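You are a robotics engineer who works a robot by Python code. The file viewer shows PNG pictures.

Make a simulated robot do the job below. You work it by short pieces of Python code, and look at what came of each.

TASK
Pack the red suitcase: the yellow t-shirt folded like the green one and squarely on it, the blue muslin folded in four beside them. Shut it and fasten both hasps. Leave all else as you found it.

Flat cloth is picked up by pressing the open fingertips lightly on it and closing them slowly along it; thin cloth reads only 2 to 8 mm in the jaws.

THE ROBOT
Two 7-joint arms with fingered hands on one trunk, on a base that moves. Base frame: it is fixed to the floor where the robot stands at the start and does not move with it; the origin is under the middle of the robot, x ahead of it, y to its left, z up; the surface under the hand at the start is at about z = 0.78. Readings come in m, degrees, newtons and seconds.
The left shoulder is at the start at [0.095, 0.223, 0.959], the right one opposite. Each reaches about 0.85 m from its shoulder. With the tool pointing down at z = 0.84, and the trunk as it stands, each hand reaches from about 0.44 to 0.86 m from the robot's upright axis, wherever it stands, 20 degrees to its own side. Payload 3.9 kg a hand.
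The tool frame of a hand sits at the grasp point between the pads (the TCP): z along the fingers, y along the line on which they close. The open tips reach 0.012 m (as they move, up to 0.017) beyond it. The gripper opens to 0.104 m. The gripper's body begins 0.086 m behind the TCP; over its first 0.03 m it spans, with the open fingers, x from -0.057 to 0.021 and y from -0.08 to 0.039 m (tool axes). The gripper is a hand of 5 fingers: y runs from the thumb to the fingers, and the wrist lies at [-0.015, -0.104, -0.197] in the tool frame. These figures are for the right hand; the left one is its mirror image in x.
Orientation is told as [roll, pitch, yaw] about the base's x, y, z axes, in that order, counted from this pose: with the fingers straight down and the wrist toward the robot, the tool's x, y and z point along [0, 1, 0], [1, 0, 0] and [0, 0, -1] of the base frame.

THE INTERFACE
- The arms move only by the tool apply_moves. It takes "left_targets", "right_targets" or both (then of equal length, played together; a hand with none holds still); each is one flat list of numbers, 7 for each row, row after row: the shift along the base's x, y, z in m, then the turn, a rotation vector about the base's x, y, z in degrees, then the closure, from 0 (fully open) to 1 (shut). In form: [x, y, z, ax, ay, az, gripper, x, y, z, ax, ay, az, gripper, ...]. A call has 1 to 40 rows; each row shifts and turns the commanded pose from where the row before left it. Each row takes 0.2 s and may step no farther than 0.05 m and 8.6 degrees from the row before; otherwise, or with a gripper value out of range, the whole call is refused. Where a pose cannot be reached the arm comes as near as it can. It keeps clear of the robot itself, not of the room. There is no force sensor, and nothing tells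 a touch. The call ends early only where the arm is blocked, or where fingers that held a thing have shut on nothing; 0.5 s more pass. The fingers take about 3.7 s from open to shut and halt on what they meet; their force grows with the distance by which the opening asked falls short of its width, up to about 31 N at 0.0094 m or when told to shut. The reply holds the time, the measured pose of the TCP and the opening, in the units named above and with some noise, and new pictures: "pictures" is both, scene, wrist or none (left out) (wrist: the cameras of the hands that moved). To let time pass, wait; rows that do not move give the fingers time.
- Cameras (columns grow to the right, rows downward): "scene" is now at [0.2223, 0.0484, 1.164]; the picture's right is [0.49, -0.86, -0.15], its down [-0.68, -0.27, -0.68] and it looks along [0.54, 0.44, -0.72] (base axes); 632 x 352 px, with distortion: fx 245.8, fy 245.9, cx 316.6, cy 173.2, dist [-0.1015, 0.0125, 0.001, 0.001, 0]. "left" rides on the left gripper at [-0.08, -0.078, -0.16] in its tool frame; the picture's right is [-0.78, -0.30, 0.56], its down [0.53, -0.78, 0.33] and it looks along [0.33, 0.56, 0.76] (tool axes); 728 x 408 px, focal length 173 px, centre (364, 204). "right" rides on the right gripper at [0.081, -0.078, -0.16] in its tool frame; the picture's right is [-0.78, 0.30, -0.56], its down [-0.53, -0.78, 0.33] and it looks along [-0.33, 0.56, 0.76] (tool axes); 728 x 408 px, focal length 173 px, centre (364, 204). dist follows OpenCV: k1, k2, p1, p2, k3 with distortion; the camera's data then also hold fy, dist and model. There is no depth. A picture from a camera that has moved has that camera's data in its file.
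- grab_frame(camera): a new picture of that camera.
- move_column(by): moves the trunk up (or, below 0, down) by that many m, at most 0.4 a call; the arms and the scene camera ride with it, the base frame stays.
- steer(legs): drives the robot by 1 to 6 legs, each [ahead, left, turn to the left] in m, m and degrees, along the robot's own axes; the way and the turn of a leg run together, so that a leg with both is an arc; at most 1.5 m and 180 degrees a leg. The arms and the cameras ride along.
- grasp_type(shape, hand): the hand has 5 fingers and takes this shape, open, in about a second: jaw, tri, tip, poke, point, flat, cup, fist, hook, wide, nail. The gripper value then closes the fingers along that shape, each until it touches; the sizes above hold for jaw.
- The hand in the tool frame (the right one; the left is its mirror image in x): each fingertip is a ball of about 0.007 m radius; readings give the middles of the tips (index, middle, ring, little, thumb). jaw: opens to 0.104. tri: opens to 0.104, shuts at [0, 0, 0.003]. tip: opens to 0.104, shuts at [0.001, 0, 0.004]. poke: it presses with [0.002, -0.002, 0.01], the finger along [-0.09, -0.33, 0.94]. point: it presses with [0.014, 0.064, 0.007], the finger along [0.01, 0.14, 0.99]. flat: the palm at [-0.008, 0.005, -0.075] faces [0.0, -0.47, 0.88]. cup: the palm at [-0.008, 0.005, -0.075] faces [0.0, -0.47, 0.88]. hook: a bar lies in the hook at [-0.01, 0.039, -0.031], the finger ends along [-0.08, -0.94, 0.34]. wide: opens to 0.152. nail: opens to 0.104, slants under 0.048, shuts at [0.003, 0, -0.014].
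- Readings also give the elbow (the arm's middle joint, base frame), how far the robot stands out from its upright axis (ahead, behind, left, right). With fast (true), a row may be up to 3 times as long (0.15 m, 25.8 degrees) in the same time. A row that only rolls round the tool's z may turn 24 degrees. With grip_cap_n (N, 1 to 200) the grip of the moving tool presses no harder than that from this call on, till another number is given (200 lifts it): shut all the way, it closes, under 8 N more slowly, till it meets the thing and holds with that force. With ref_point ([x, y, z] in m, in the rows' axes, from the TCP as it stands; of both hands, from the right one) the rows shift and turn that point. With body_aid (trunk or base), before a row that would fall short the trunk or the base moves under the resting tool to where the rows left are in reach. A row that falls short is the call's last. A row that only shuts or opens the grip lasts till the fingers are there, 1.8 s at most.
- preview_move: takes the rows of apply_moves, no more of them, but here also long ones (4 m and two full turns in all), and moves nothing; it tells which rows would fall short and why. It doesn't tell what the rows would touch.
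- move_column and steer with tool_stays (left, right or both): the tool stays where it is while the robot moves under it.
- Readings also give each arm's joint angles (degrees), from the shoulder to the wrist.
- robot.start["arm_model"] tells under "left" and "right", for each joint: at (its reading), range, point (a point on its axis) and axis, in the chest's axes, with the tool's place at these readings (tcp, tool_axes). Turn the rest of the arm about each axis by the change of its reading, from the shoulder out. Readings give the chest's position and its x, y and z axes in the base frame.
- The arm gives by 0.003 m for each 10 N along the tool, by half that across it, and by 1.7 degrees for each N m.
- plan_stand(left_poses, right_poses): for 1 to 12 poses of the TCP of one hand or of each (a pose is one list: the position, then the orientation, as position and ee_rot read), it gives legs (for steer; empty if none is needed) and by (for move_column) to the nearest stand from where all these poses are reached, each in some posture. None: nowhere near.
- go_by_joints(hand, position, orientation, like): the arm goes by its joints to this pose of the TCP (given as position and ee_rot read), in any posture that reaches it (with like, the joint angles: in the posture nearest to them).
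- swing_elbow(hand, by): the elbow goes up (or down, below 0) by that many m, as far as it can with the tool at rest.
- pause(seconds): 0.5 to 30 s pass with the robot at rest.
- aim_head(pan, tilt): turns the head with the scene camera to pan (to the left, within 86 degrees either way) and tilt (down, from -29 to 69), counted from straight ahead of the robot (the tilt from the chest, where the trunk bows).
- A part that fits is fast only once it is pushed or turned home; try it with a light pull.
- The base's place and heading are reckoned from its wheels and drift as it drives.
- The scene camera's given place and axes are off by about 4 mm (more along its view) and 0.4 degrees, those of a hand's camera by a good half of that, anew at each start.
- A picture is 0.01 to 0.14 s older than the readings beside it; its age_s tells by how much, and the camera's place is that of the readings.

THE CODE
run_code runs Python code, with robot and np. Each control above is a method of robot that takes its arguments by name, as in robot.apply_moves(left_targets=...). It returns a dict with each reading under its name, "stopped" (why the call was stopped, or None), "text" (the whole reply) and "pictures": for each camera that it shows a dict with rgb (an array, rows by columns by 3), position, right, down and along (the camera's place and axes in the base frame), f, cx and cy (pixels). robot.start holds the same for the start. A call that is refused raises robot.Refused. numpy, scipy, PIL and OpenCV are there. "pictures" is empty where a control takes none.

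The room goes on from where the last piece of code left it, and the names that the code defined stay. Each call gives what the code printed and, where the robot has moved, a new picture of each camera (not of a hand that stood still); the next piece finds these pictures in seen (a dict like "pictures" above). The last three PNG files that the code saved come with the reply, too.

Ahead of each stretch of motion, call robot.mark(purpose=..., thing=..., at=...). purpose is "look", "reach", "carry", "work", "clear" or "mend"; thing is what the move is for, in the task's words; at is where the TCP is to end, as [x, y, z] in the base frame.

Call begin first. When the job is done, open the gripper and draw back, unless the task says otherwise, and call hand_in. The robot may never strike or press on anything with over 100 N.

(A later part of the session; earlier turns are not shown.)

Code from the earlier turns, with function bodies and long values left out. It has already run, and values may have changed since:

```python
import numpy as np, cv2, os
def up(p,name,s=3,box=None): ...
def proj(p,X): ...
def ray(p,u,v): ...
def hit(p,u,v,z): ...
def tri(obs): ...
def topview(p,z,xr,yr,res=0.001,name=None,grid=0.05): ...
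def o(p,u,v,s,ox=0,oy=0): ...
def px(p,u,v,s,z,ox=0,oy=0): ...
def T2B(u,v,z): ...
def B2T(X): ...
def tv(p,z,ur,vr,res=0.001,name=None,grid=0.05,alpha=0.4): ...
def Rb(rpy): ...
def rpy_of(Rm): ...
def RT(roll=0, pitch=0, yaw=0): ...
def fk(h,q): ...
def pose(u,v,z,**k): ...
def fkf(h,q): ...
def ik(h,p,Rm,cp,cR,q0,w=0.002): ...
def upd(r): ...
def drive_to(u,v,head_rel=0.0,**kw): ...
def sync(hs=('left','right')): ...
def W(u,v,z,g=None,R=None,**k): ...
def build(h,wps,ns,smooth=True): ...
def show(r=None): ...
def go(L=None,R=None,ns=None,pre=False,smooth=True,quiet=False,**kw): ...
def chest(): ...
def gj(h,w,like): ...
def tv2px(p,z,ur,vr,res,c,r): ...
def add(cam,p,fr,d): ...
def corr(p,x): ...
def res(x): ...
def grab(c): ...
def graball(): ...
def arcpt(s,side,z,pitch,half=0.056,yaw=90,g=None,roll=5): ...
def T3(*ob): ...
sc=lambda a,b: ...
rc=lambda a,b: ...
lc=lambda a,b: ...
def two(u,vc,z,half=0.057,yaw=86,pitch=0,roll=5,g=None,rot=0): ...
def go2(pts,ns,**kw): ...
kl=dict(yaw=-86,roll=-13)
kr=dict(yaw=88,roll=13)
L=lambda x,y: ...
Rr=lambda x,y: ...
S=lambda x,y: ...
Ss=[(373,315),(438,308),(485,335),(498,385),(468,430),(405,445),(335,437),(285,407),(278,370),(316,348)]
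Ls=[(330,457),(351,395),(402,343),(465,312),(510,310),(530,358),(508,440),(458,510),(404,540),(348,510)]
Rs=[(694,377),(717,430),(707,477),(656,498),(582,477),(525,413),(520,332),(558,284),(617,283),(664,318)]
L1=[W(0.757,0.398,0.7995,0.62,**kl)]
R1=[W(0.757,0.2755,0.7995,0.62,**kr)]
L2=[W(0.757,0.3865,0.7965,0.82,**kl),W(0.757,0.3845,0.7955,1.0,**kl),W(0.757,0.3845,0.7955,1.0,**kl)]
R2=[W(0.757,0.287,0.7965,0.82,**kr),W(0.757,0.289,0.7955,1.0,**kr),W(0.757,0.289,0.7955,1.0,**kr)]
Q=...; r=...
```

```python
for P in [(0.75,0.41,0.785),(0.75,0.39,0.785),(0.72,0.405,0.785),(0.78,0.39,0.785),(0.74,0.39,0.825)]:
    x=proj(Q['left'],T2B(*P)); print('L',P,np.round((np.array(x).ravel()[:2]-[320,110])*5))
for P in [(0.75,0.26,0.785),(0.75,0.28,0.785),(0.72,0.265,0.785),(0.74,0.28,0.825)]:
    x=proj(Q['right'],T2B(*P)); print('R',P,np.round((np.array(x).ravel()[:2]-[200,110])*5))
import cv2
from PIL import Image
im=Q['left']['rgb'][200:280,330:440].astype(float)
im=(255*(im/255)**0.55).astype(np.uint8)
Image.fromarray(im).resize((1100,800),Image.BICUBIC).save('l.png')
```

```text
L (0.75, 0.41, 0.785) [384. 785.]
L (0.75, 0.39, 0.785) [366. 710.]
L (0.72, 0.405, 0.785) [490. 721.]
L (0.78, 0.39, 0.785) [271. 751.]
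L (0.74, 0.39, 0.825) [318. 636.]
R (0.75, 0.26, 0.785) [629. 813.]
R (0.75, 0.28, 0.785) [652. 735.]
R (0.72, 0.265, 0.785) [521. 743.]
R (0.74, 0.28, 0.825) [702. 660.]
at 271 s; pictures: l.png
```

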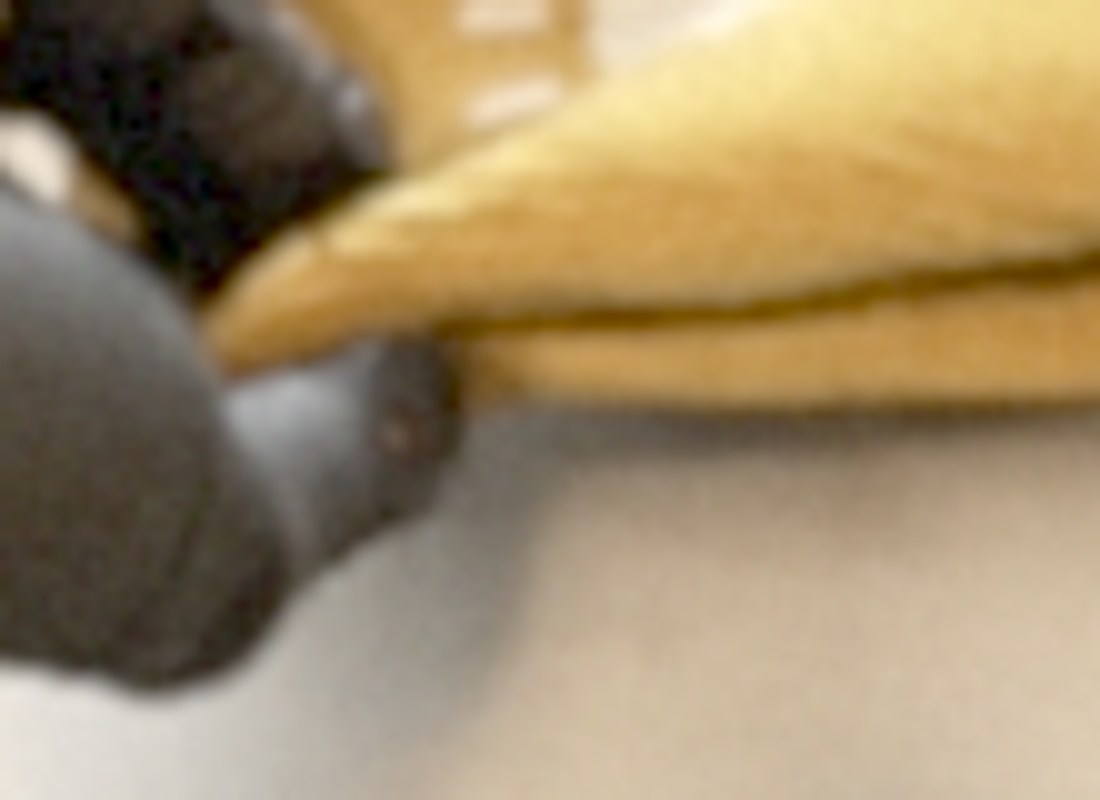

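```python
pts=[two(0.735,0.336,0.90,half=0.050,yaw=86,roll=13,g=1.0),two(0.735,0.315,0.975,half=0.0505,yaw=85,roll=13,g=1.0)]
r=go2(pts,[4,5],pre=True)
if 'every row' in r['text']:
    r=go2(pts,[4,5])
    Q=graball()
    up(Q['left'],'l.png',5,(320,130,530,340)); up(Q['right'],'r.png',5,(200,130,410,340))
    up(Q['scene'],'s.png',6,(160,30,330,175))
```

```text
left rows 9 max step 0.016 m 0.2 deg
right rows 9 max step 0.016 m 0.5 deg
every row is in reach
left fingertips at the last pose, as now bent (base frame): [[0.59, 0.556, 0.973], [0.606, 0.563, 0.973], [0.619, 0.573, 0.976], [0.633, 0.581, 0.988], [0.588, 0.575, 0.972]]
right fingertips at the last pose, as now bent (base frame): [[0.614, 0.482, 0.973], [0.63, 0.486, 0.974], [0.648, 0.485, 0.976], [0.663, 0.488, 0.988], [0.623, 0.466, 0.972]]
t 273.3
l pos [0.7352 0.3647 0.9751] err [ 0.2 -0.8  0.1] rot err 0.2 gap 0.0064 g 1.00 elbow [0.46 0.63 1.12] q [105, 50, -92, 76, 138, -70, -64]
   tips [[0.7302, 0.3527, 0.974], [0.747, 0.3549, 0.9735], [0.7631, 0.3607, 0.9756], [0.7335, 0.3713, 0.9714]]
r pos [0.736  0.2637 0.9747] err [ 1.  -0.8 -0.3] rot err 0.3 gap 0.01 g 1.00 elbow [ 0.55 -0.12  1.13] q [105, 16, -93, 72, 128, -50, -40]
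   tips [[0.7311, 0.2754, 0.9731], [0.7471, 0.2735, 0.9735], [0.7651, 0.2684, 0.9762], [0.7339, 0.2577, 0.9721]]
at 273 s; pictures: scene, right, left, l.png, r.png, s.png
```

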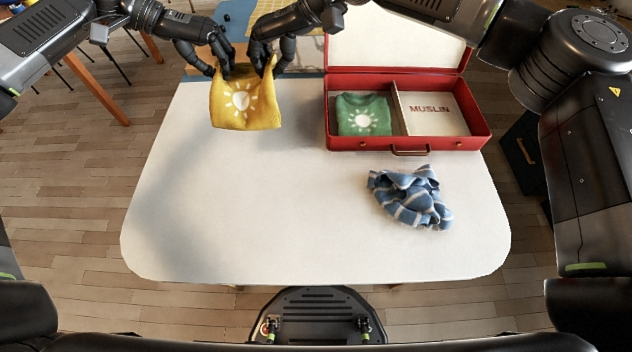

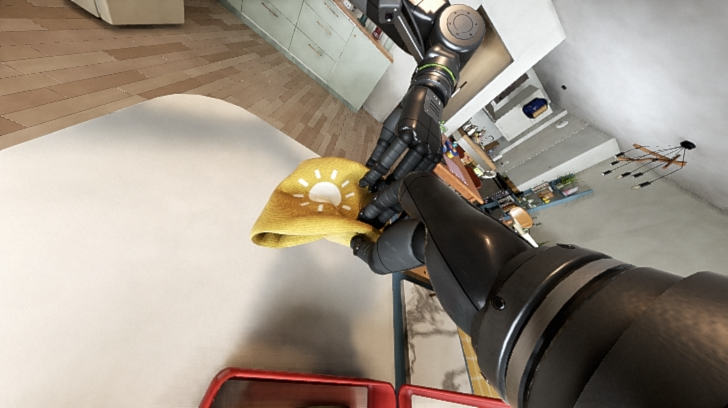

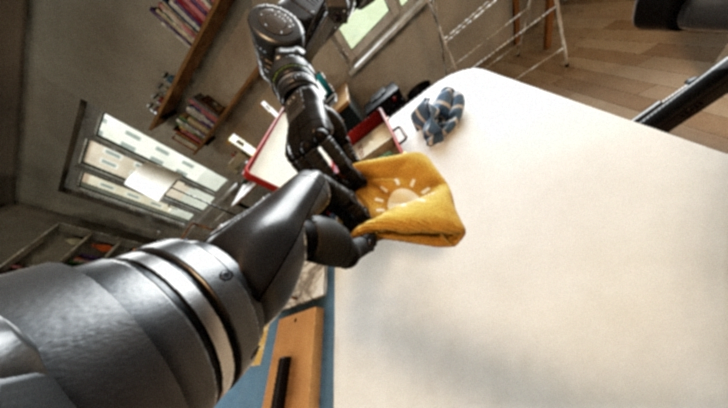

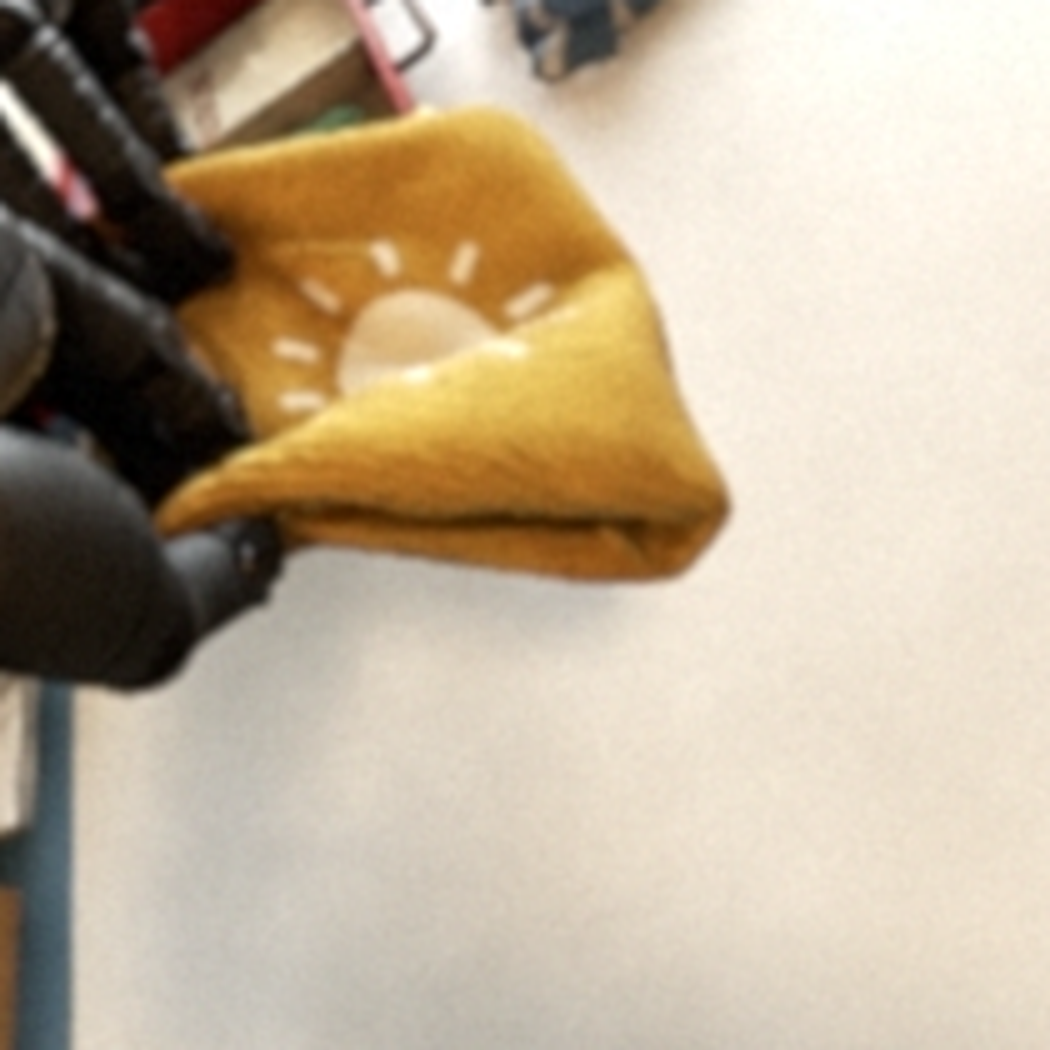

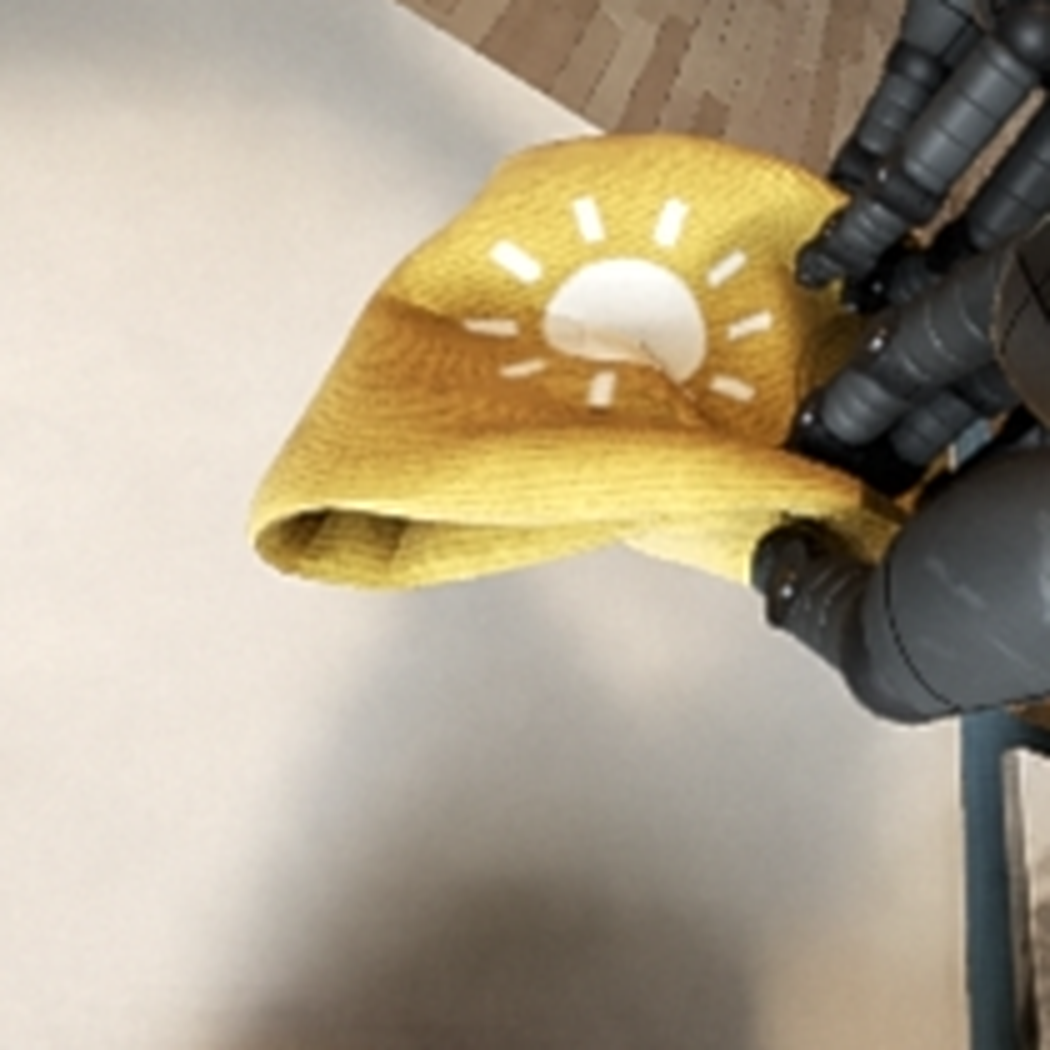

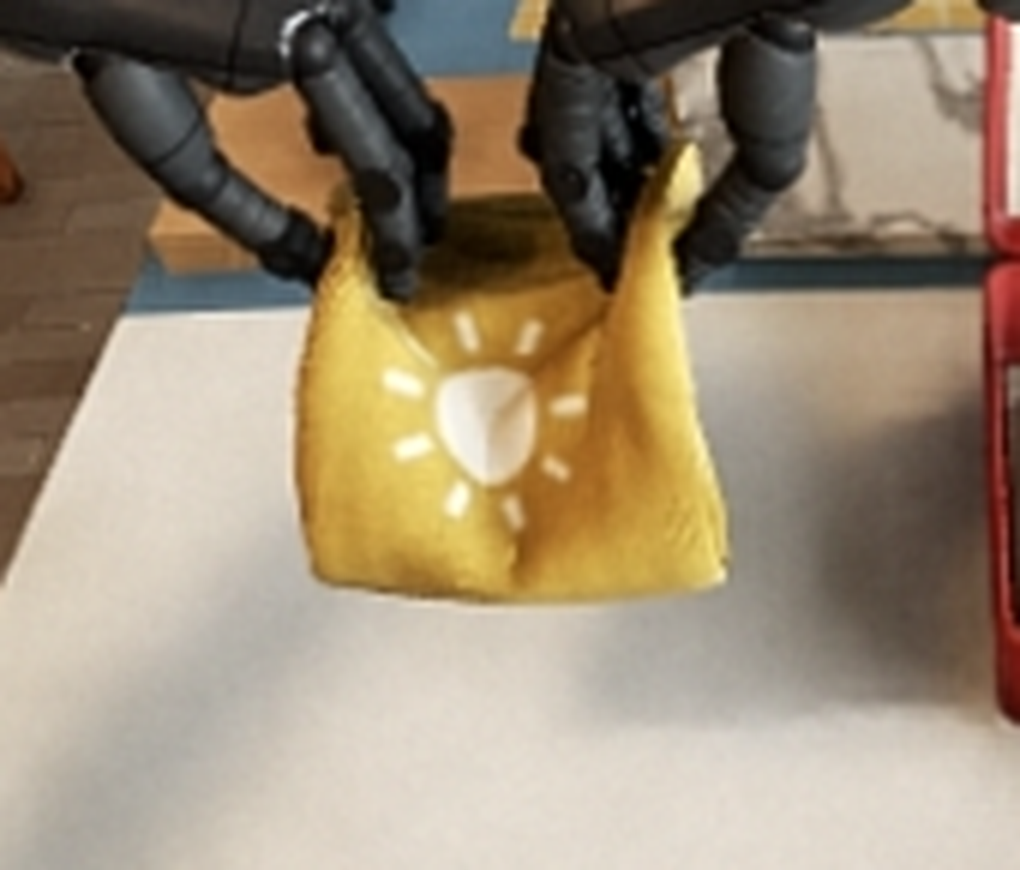

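```python
L=lambda x,y:o(Q['left'],x,y,5,320,130)
Rr=lambda x,y:o(Q['right'],x,y,5,200,130)
S=lambda x,y:o(Q['scene'],x,y,6,160,30)
print('fold L',T3(S(315,570),L(728,505)))
print('fold R',T3(S(724,575),Rr(250,535)))
print('sun bottom ray',T3(S(458,500),L(530,300),Rr(515,260)),T3(S(513,512),L(530,300),Rr(490,326)))
pts=[two(0.775,0.20,0.965,half=0.0505,yaw=83,roll=12,g=1.0),two(0.803,0.065,0.94,half=0.0505,yaw=82,roll=10,g=1.0),two(0.81,0.045,0.895,half=0.0505,yaw=82,roll=9,g=1.0)]
r=go2(pts+[two(0.817,0.045,0.822,half=0.0505,yaw=82,roll=6,g=1.0)],[4,5,3,4],pre=True)
```

```text
fold L (array([0.646, 0.379, 0.922]), [0.1, 0.1])
fold R (array([0.642, 0.242, 0.923]), [1.0, 2.2])
sun bottom ray (array([0.66 , 0.325, 0.944]), [1.8, 2.5, 0.8]) (array([0.663, 0.312, 0.932]), [0.5, 0.3, 0.8])
left rows 16 max step 0.033 m 0.8 deg
right rows 16 max step 0.033 m 0.8 deg
every row is in reach
left fingertips at the last pose, as now bent (base frame): [[0.75, 0.323, 0.819], [0.765, 0.332, 0.819], [0.778, 0.342, 0.821], [0.791, 0.349, 0.834], [0.747, 0.342, 0.819]]
right fingertips at the last pose, as now bent (base frame): [[0.774, 0.25, 0.819], [0.791, 0.252, 0.82], [0.808, 0.251, 0.822], [0.823, 0.254, 0.834], [0.782, 0.233, 0.82]]
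at 274 s; pictures: scene
```

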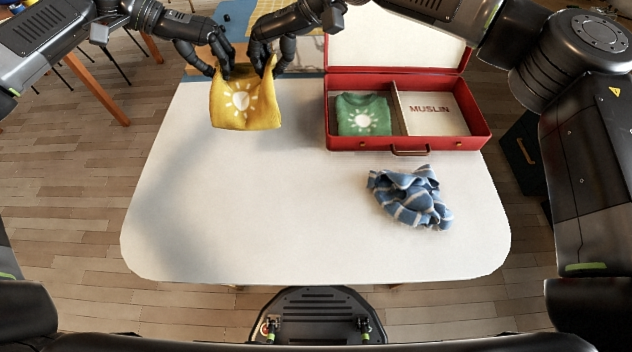

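```python
pts=[two(0.775,0.20,0.965,half=0.0505,yaw=83,roll=12,g=1.0),two(0.796,0.07,0.945,half=0.0505,yaw=83,roll=11,g=1.0),two(0.798,0.047,0.90,half=0.0505,yaw=83,roll=10,g=1.0)]
r=go2(pts,[4,5,4])
Q=graball()
up(Q['left'],'l.png',4,(300,100,560,340)); up(Q['right'],'r.png',4,(170,100,430,340))
up(Q['scene'],'s.png',7,(300,40,440,165))
```

```text
t 277.7
l pos [0.7982 0.0948 0.9   ] err [ 0.2 -2.7 -0. ] rot err 0.4 gap 0.0064 g 1.00 elbow [0.56 0.42 1.1 ] q [99, 9, -98, 51, 134, -54, -55]
   tips [[0.7936, 0.0827, 0.8983], [0.8103, 0.0854, 0.8978], [0.8262, 0.0916, 0.9001], [0.7964, 0.1015, 0.8967]]
r pos [ 0.7982 -0.0045  0.8997] err [ 0.2 -1.  -0.3] rot err 0.3 gap 0.0064 g 1.00 elbow [ 0.51 -0.24  1.08] q [95, 37, -88, 59, 132, -70, -69]
   tips [[0.7937, 0.0073, 0.8976], [0.8098, 0.0041, 0.8976], [0.8255, -0.0026, 0.8998], [0.7966, -0.0109, 0.8964]]
at 278 s; pictures: scene, right, left, l.png, r.png, s.png
```

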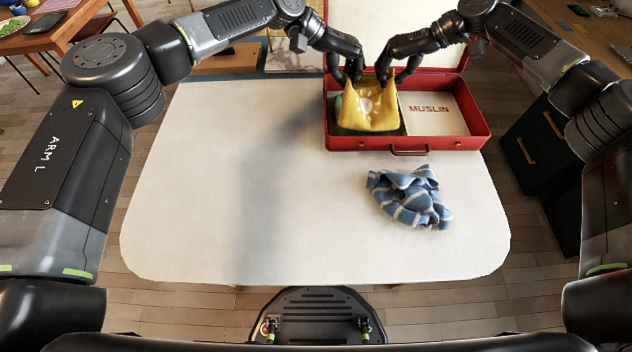

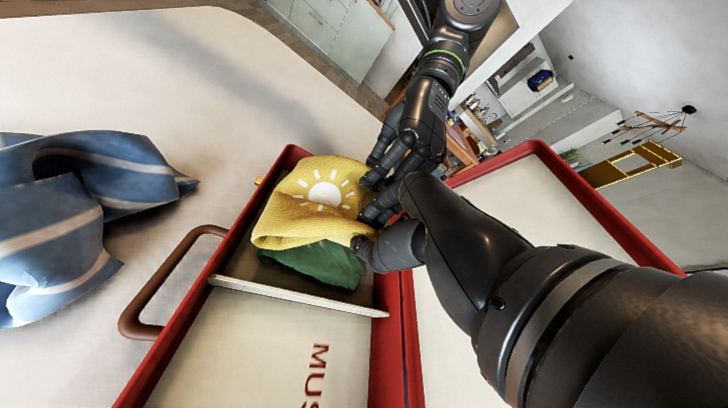

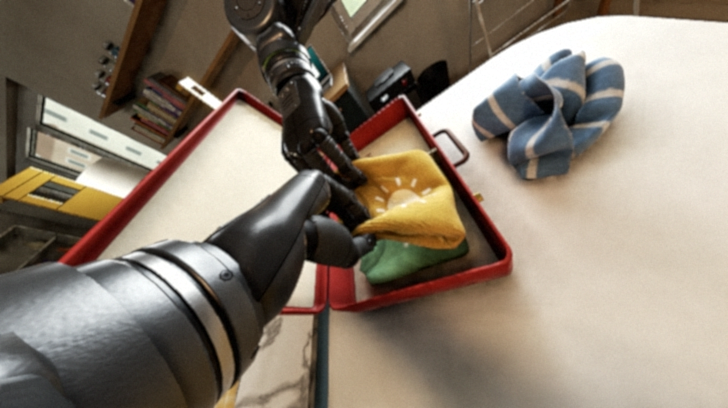

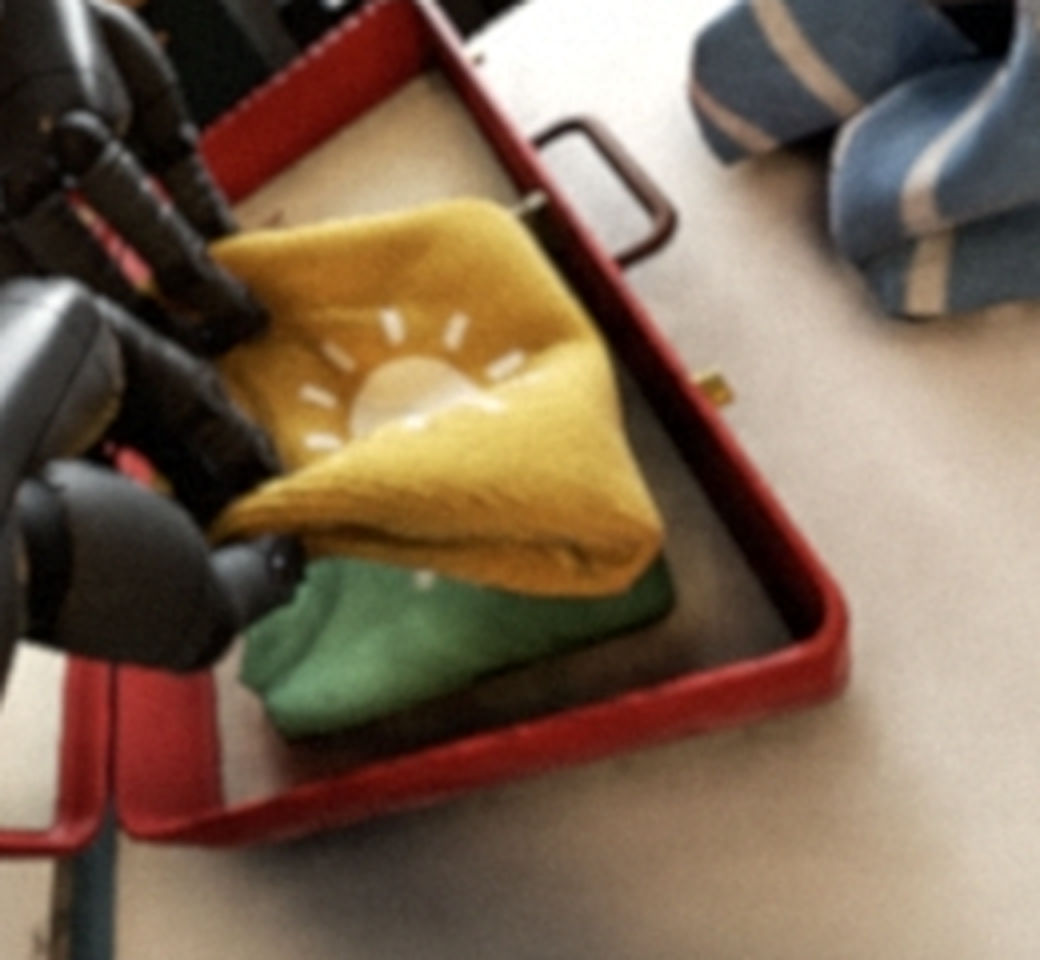

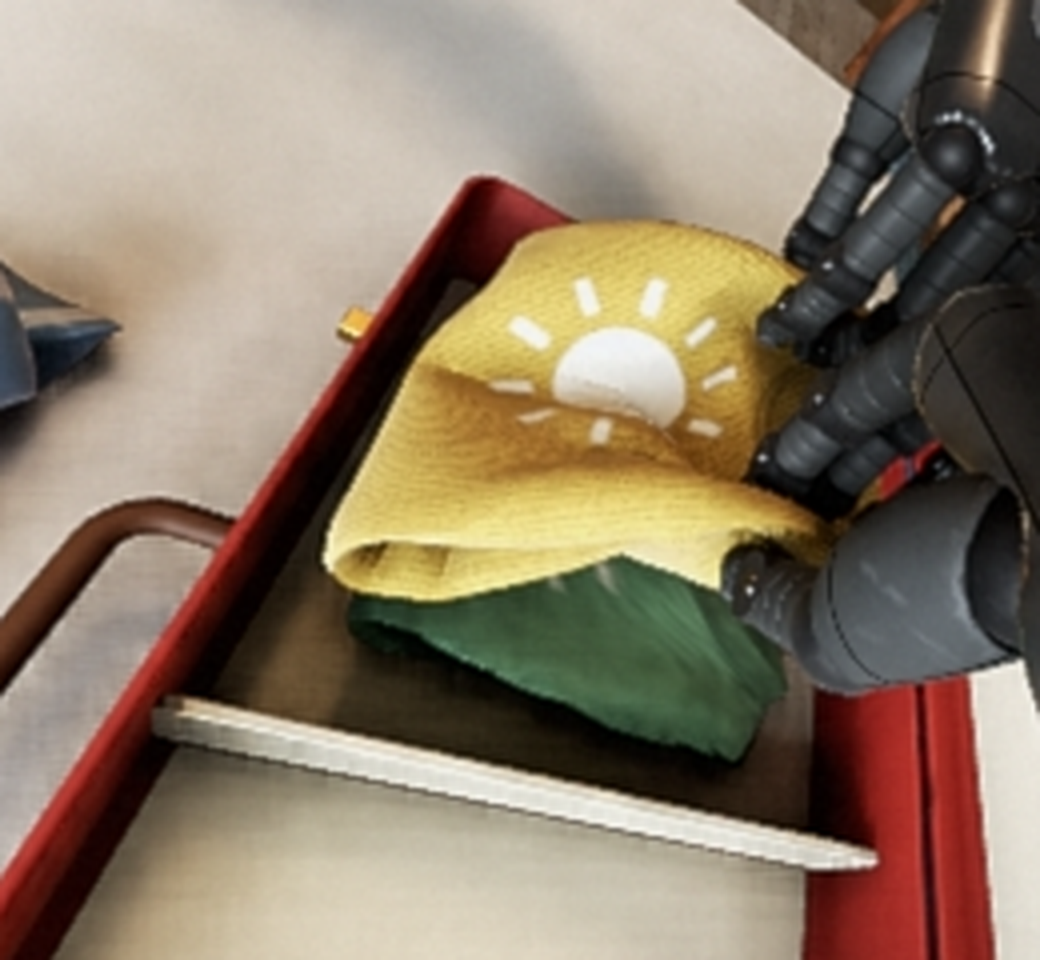

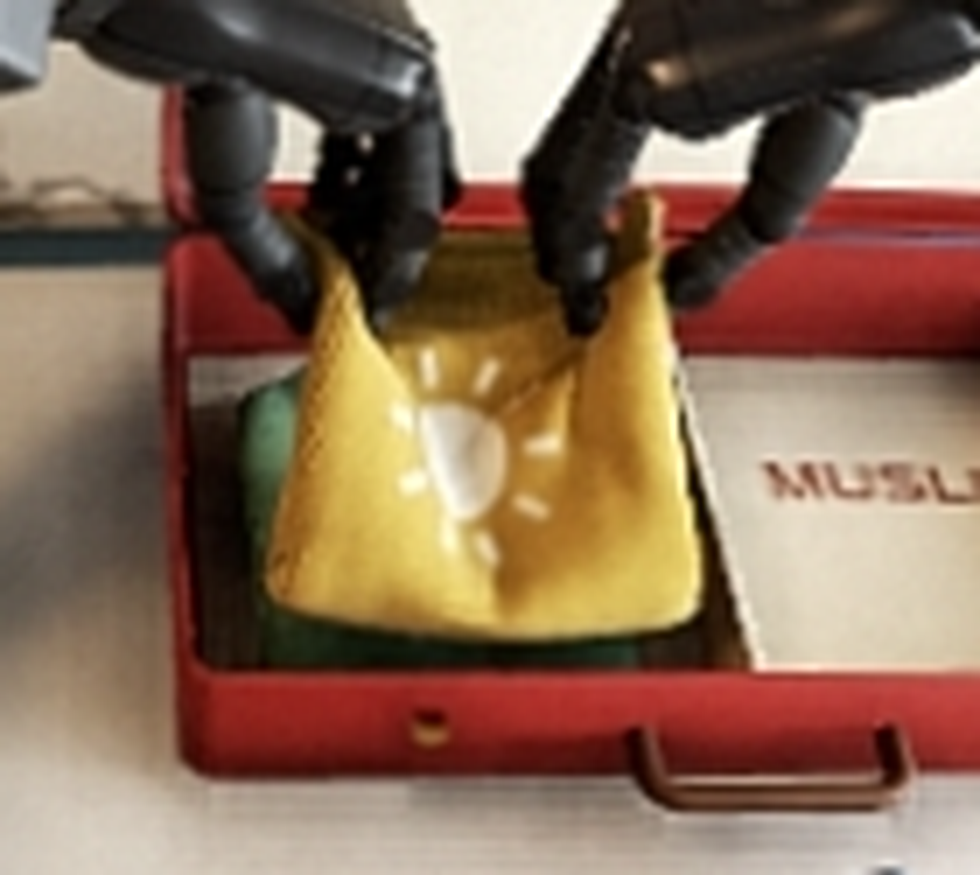

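```python
L=lambda x,y:o(Q['left'],x,y,4,300,100)
Rr=lambda x,y:o(Q['right'],x,y,4,170,100)
S=lambda x,y:o(Q['scene'],x,y,7,300,40)
print('fold L',T3(S(268,585),L(662,535)))
print('fold R',T3(S(700,600),Rr(325,555)))
for n,pt in [('g near-left',(672,603)),('g left mid',(500,672)),('g far-left',(285,735)),('collar tip',(243,678))]:
    print(n,[np.round(B2T(hit(Q['left'],pt[0]/4+300,pt[1]/4+100,z)),4) for z in (0.793,0.80)])
for n,pt in [('g near-right',(350,630)),('g right mid',(560,695)),('g far-right',(740,760)),('collar tip',(786,690))]:
    print(n,[np.round(B2T(hit(Q['right'],pt[0]/4+170,pt[1]/4+100,z)),4) for z in (0.793,0.80)])
print('staple',T3(S(430,728),L(715,390),Rr(352,325)))
QC=Q
```

```text
fold L (array([0.709, 0.116, 0.856]), [0.8, 2.1])
fold R (array([ 0.705, -0.026,  0.855]), [0.2, 0.5])
g near-left [array([0.7165, 0.1118, 0.793 ]), array([0.7164, 0.114 , 0.8   ])]
g left mid [array([0.7762, 0.1168, 0.793 ]), array([0.7744, 0.1188, 0.8   ])]
g far-left [array([0.8672, 0.1161, 0.793 ]), array([0.8628, 0.1182, 0.8   ])]
collar tip [array([0.8851, 0.0884, 0.793 ]), array([0.8802, 0.0912, 0.8   ])]
g near-right [array([ 0.7203, -0.0225,  0.793 ]), array([ 0.72  , -0.0246,  0.8   ])]
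g right mid [array([ 0.7909, -0.0236,  0.793 ]), array([ 0.7886, -0.0257,  0.8   ])]
g far-right [array([ 0.8682, -0.0281,  0.793 ]), array([ 0.8638, -0.0301,  0.8   ])]
collar tip [array([0.8875, 0.0041, 0.793 ]), array([0.8826, 0.0013, 0.8   ])]
staple (array([0.676, 0.062, 0.821]), [0.2, 0.3, 0.3])
at 278 s; pictures: none, as the robot has not moved
```

```python
pts=[two(0.803,0.0475,0.868,half=0.0505,yaw=83,roll=9,g=1.0),two(0.816,0.0475,0.84,half=0.0505,yaw=82,roll=7,g=1.0),two(0.823,0.0475,0.821,half=0.051,yaw=82,roll=5,g=1.0)]
r=go2(pts,[3,3,3],pre=True)
if 'every row' in r['text']:
    r=go2(pts,[3,3,3])
    Q=graball()
    up(Q['left'],'l.png',4,(300,100,560,340)); up(Q['right'],'r.png',4,(170,100,430,340))
    up(Q['scene'],'s.png',7,(300,40,440,165))
```

```text
left rows 9 max step 0.011 m 0.7 deg
right rows 9 max step 0.011 m 0.7 deg
every row is in reach
left fingertips at the last pose, as now bent (base frame): [[0.755, 0.328, 0.818], [0.77, 0.336, 0.818], [0.783, 0.347, 0.82], [0.796, 0.354, 0.833], [0.752, 0.347, 0.818]]
right fingertips at the last pose, as now bent (base frame): [[0.779, 0.253, 0.818], [0.796, 0.255, 0.817], [0.813, 0.254, 0.821], [0.828, 0.256, 0.833], [0.787, 0.236, 0.818]]
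t 281.3
l pos [0.8226 0.0947 0.8238] err [-0.4 -3.8  2.8] rot err 0.2 gap 0.006 g 1.00 elbow [0.56 0.37 1.06] q [92, -1, -97, 32, 131, -57, -62]
   tips [[0.818, 0.0836, 0.8204], [0.8348, 0.0858, 0.8209], [0.8506, 0.0921, 0.8236], [0.8205, 0.1017, 0.8211]]
r pos [ 0.8229 -0.0042  0.8232] err [-0.1 -0.7  2.2] rot err 0.2 gap 0.0064 g 1.00 elbow [ 0.53 -0.2   1.05] q [90, 29, -91, 46, 130, -68, -76]
   tips [[0.8186, 0.0075, 0.82], [0.8346, 0.0041, 0.8203], [0.8503, -0.0026, 0.8231], [0.8213, -0.0108, 0.8205]]
at 281 s; pictures: scene, right, left, l.png, r.png, s.png
```

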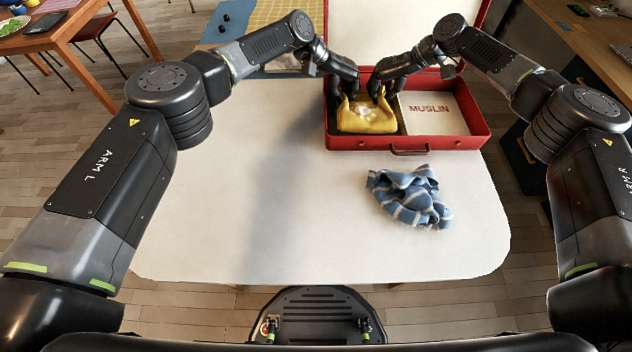

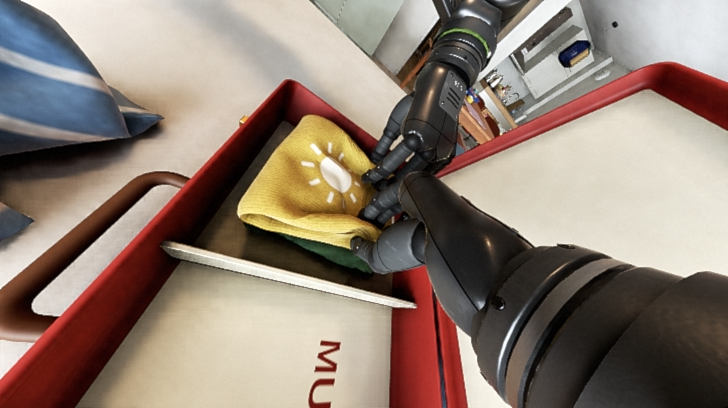

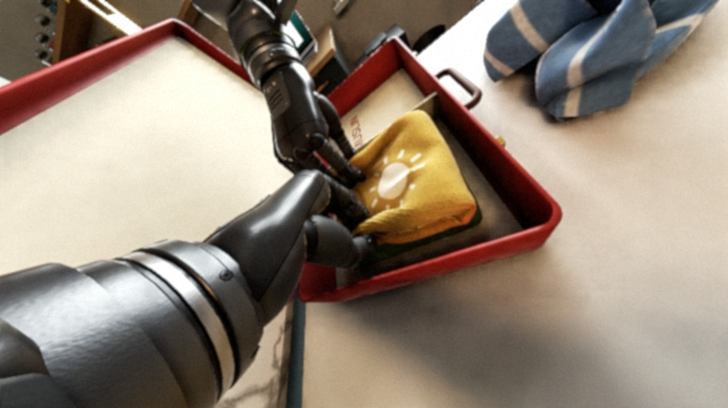

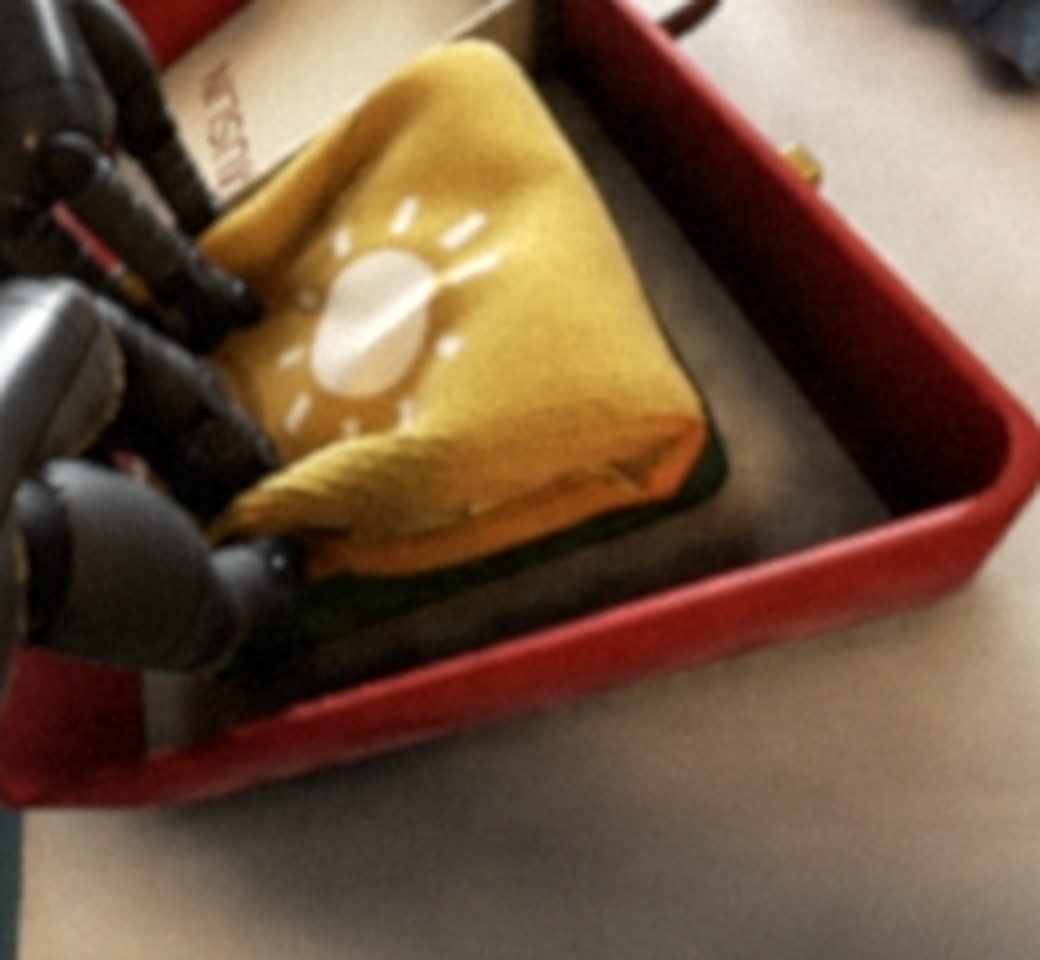

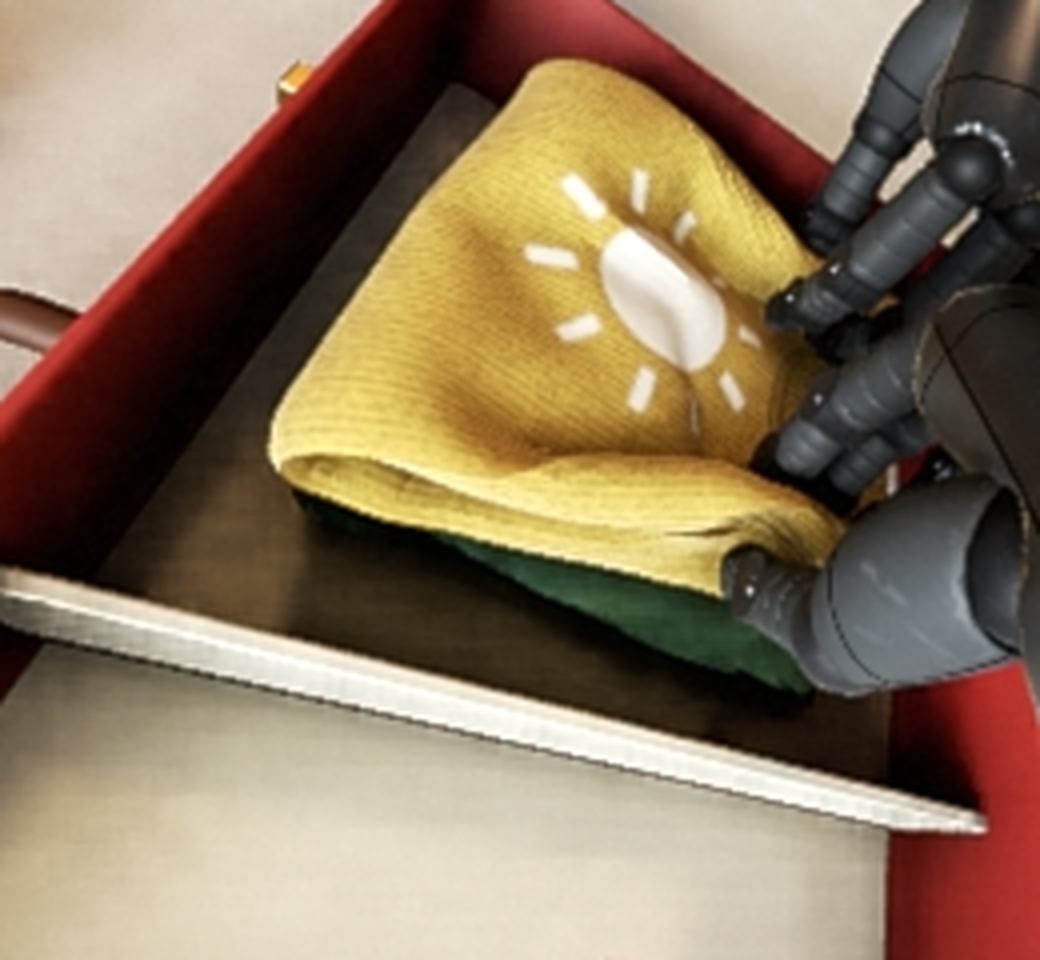

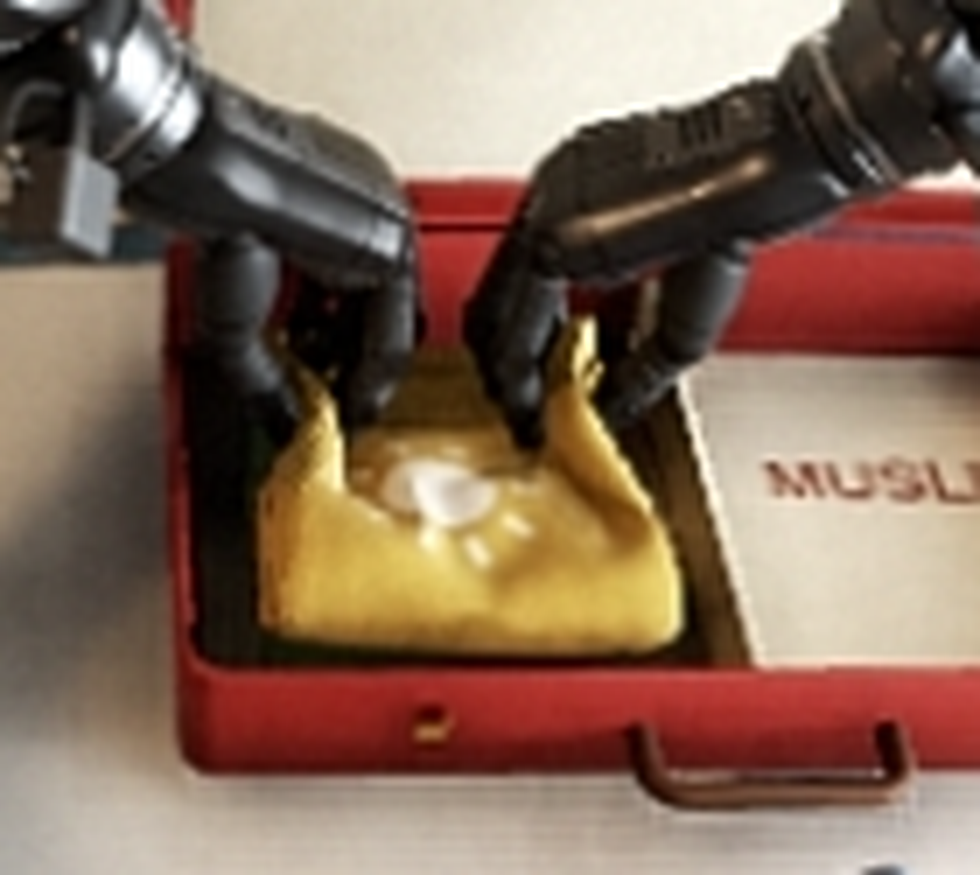

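```python
robot.mark(purpose="clear",thing="yellow t-shirt",at=list(T2B(0.74,-0.08,0.92)))
Lw=[W(0.823,0.097,0.829,0.8,yaw=-82,roll=-4),W(0.823,0.112,0.853,0.78,yaw=-82,roll=-4),W(0.80,0.135,0.90,0.76,yaw=-78,roll=-5),W(0.73,0.17,0.92,0.76,yaw=-70,roll=-5)]
Rw=[W(0.823,-0.006,0.829,0.78,yaw=82,roll=4),W(0.823,-0.028,0.846,0.76,yaw=82,roll=4),W(0.80,-0.05,0.90,0.76,yaw=78,roll=5),W(0.73,-0.09,0.92,0.76,yaw=70,roll=5)]
r=go(Lw,Rw,[5,3,3,3],quiet=True)
Q=graball()
up(Q['scene'],'s.png',7,(300,60,440,165))
tv(Q['scene'],0.82,(0.65,0.95),(-0.1,0.2),0.0004,'tv.png',0.05)
```

```text
at 285 s; pictures: scene, right, left, s.png, tv.png
```

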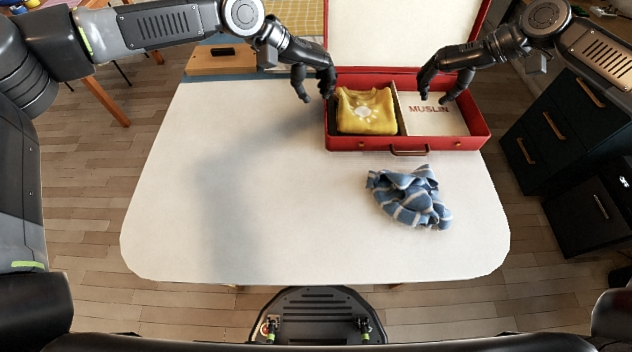

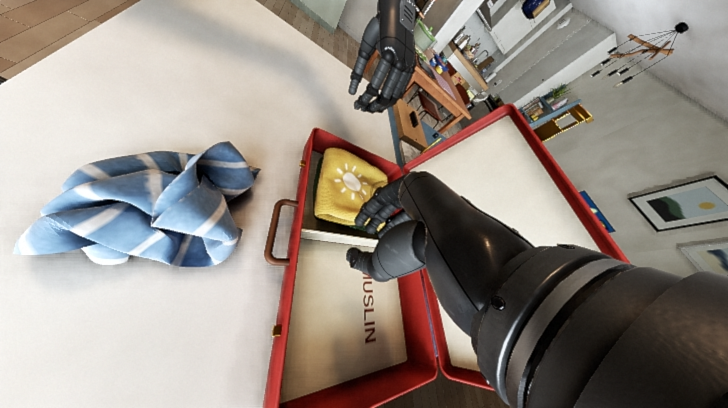

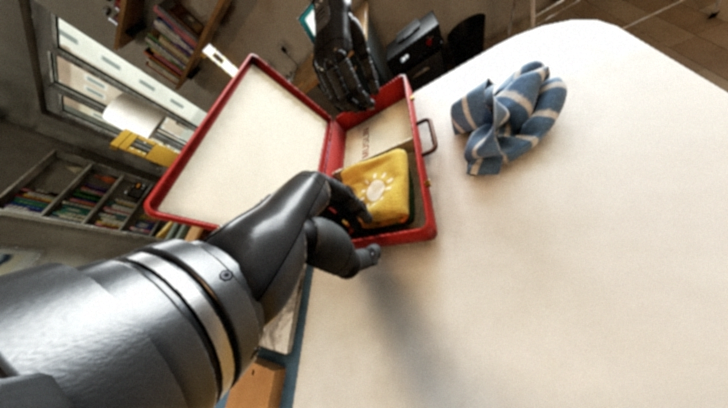

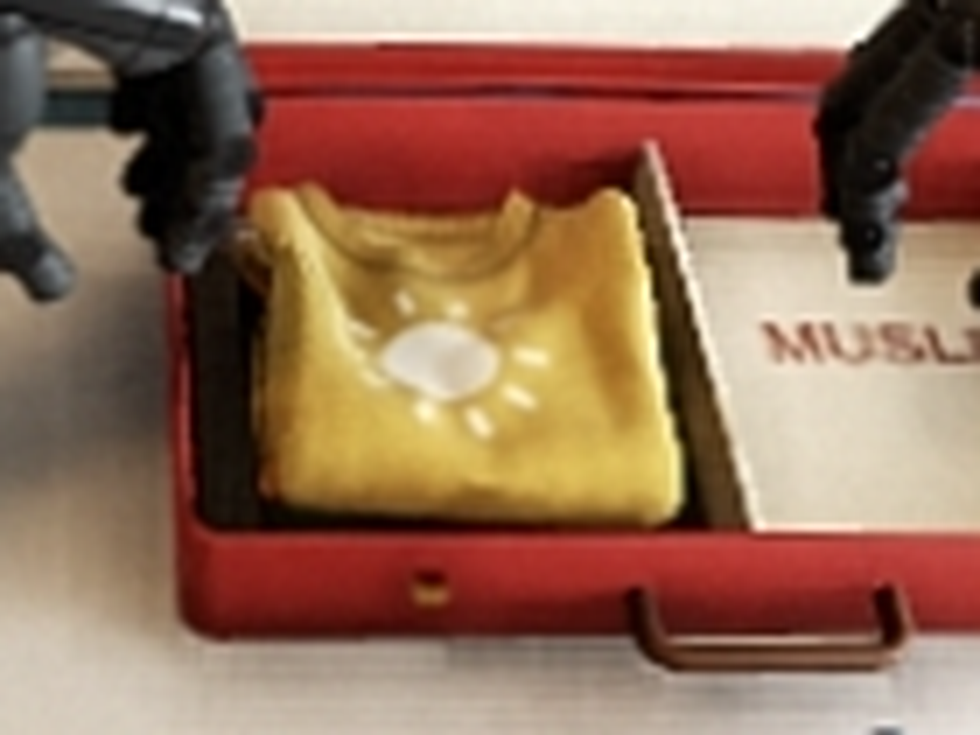

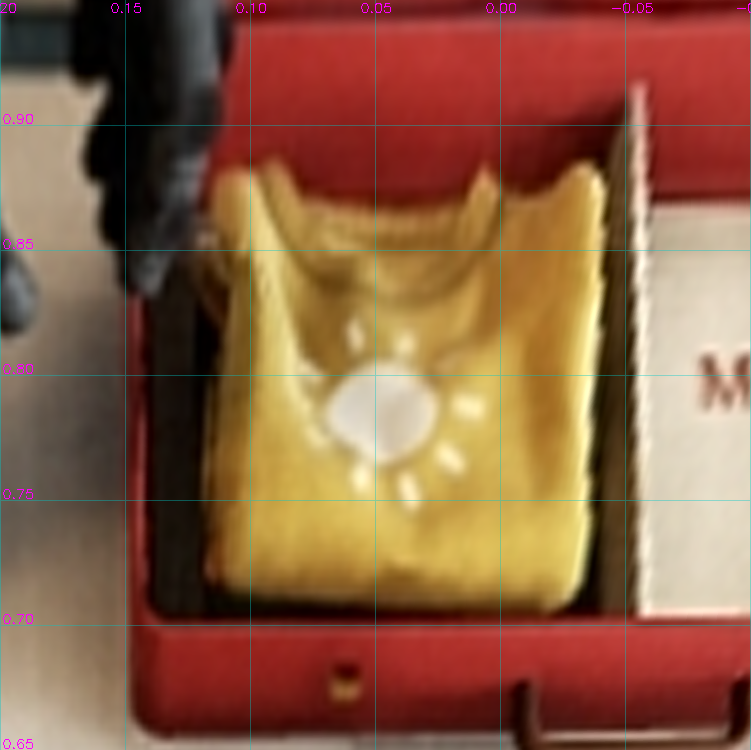

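```python
up(Q['left'],'l.png',8,(325,135,440,245)); up(Q['right'],'r.png',8,(300,130,410,245))
QM=Q
up(Q['scene'],'s.png',9,(358,155,462,240))
```

```text
at 285 s; pictures: l.png, r.png, s.png
```

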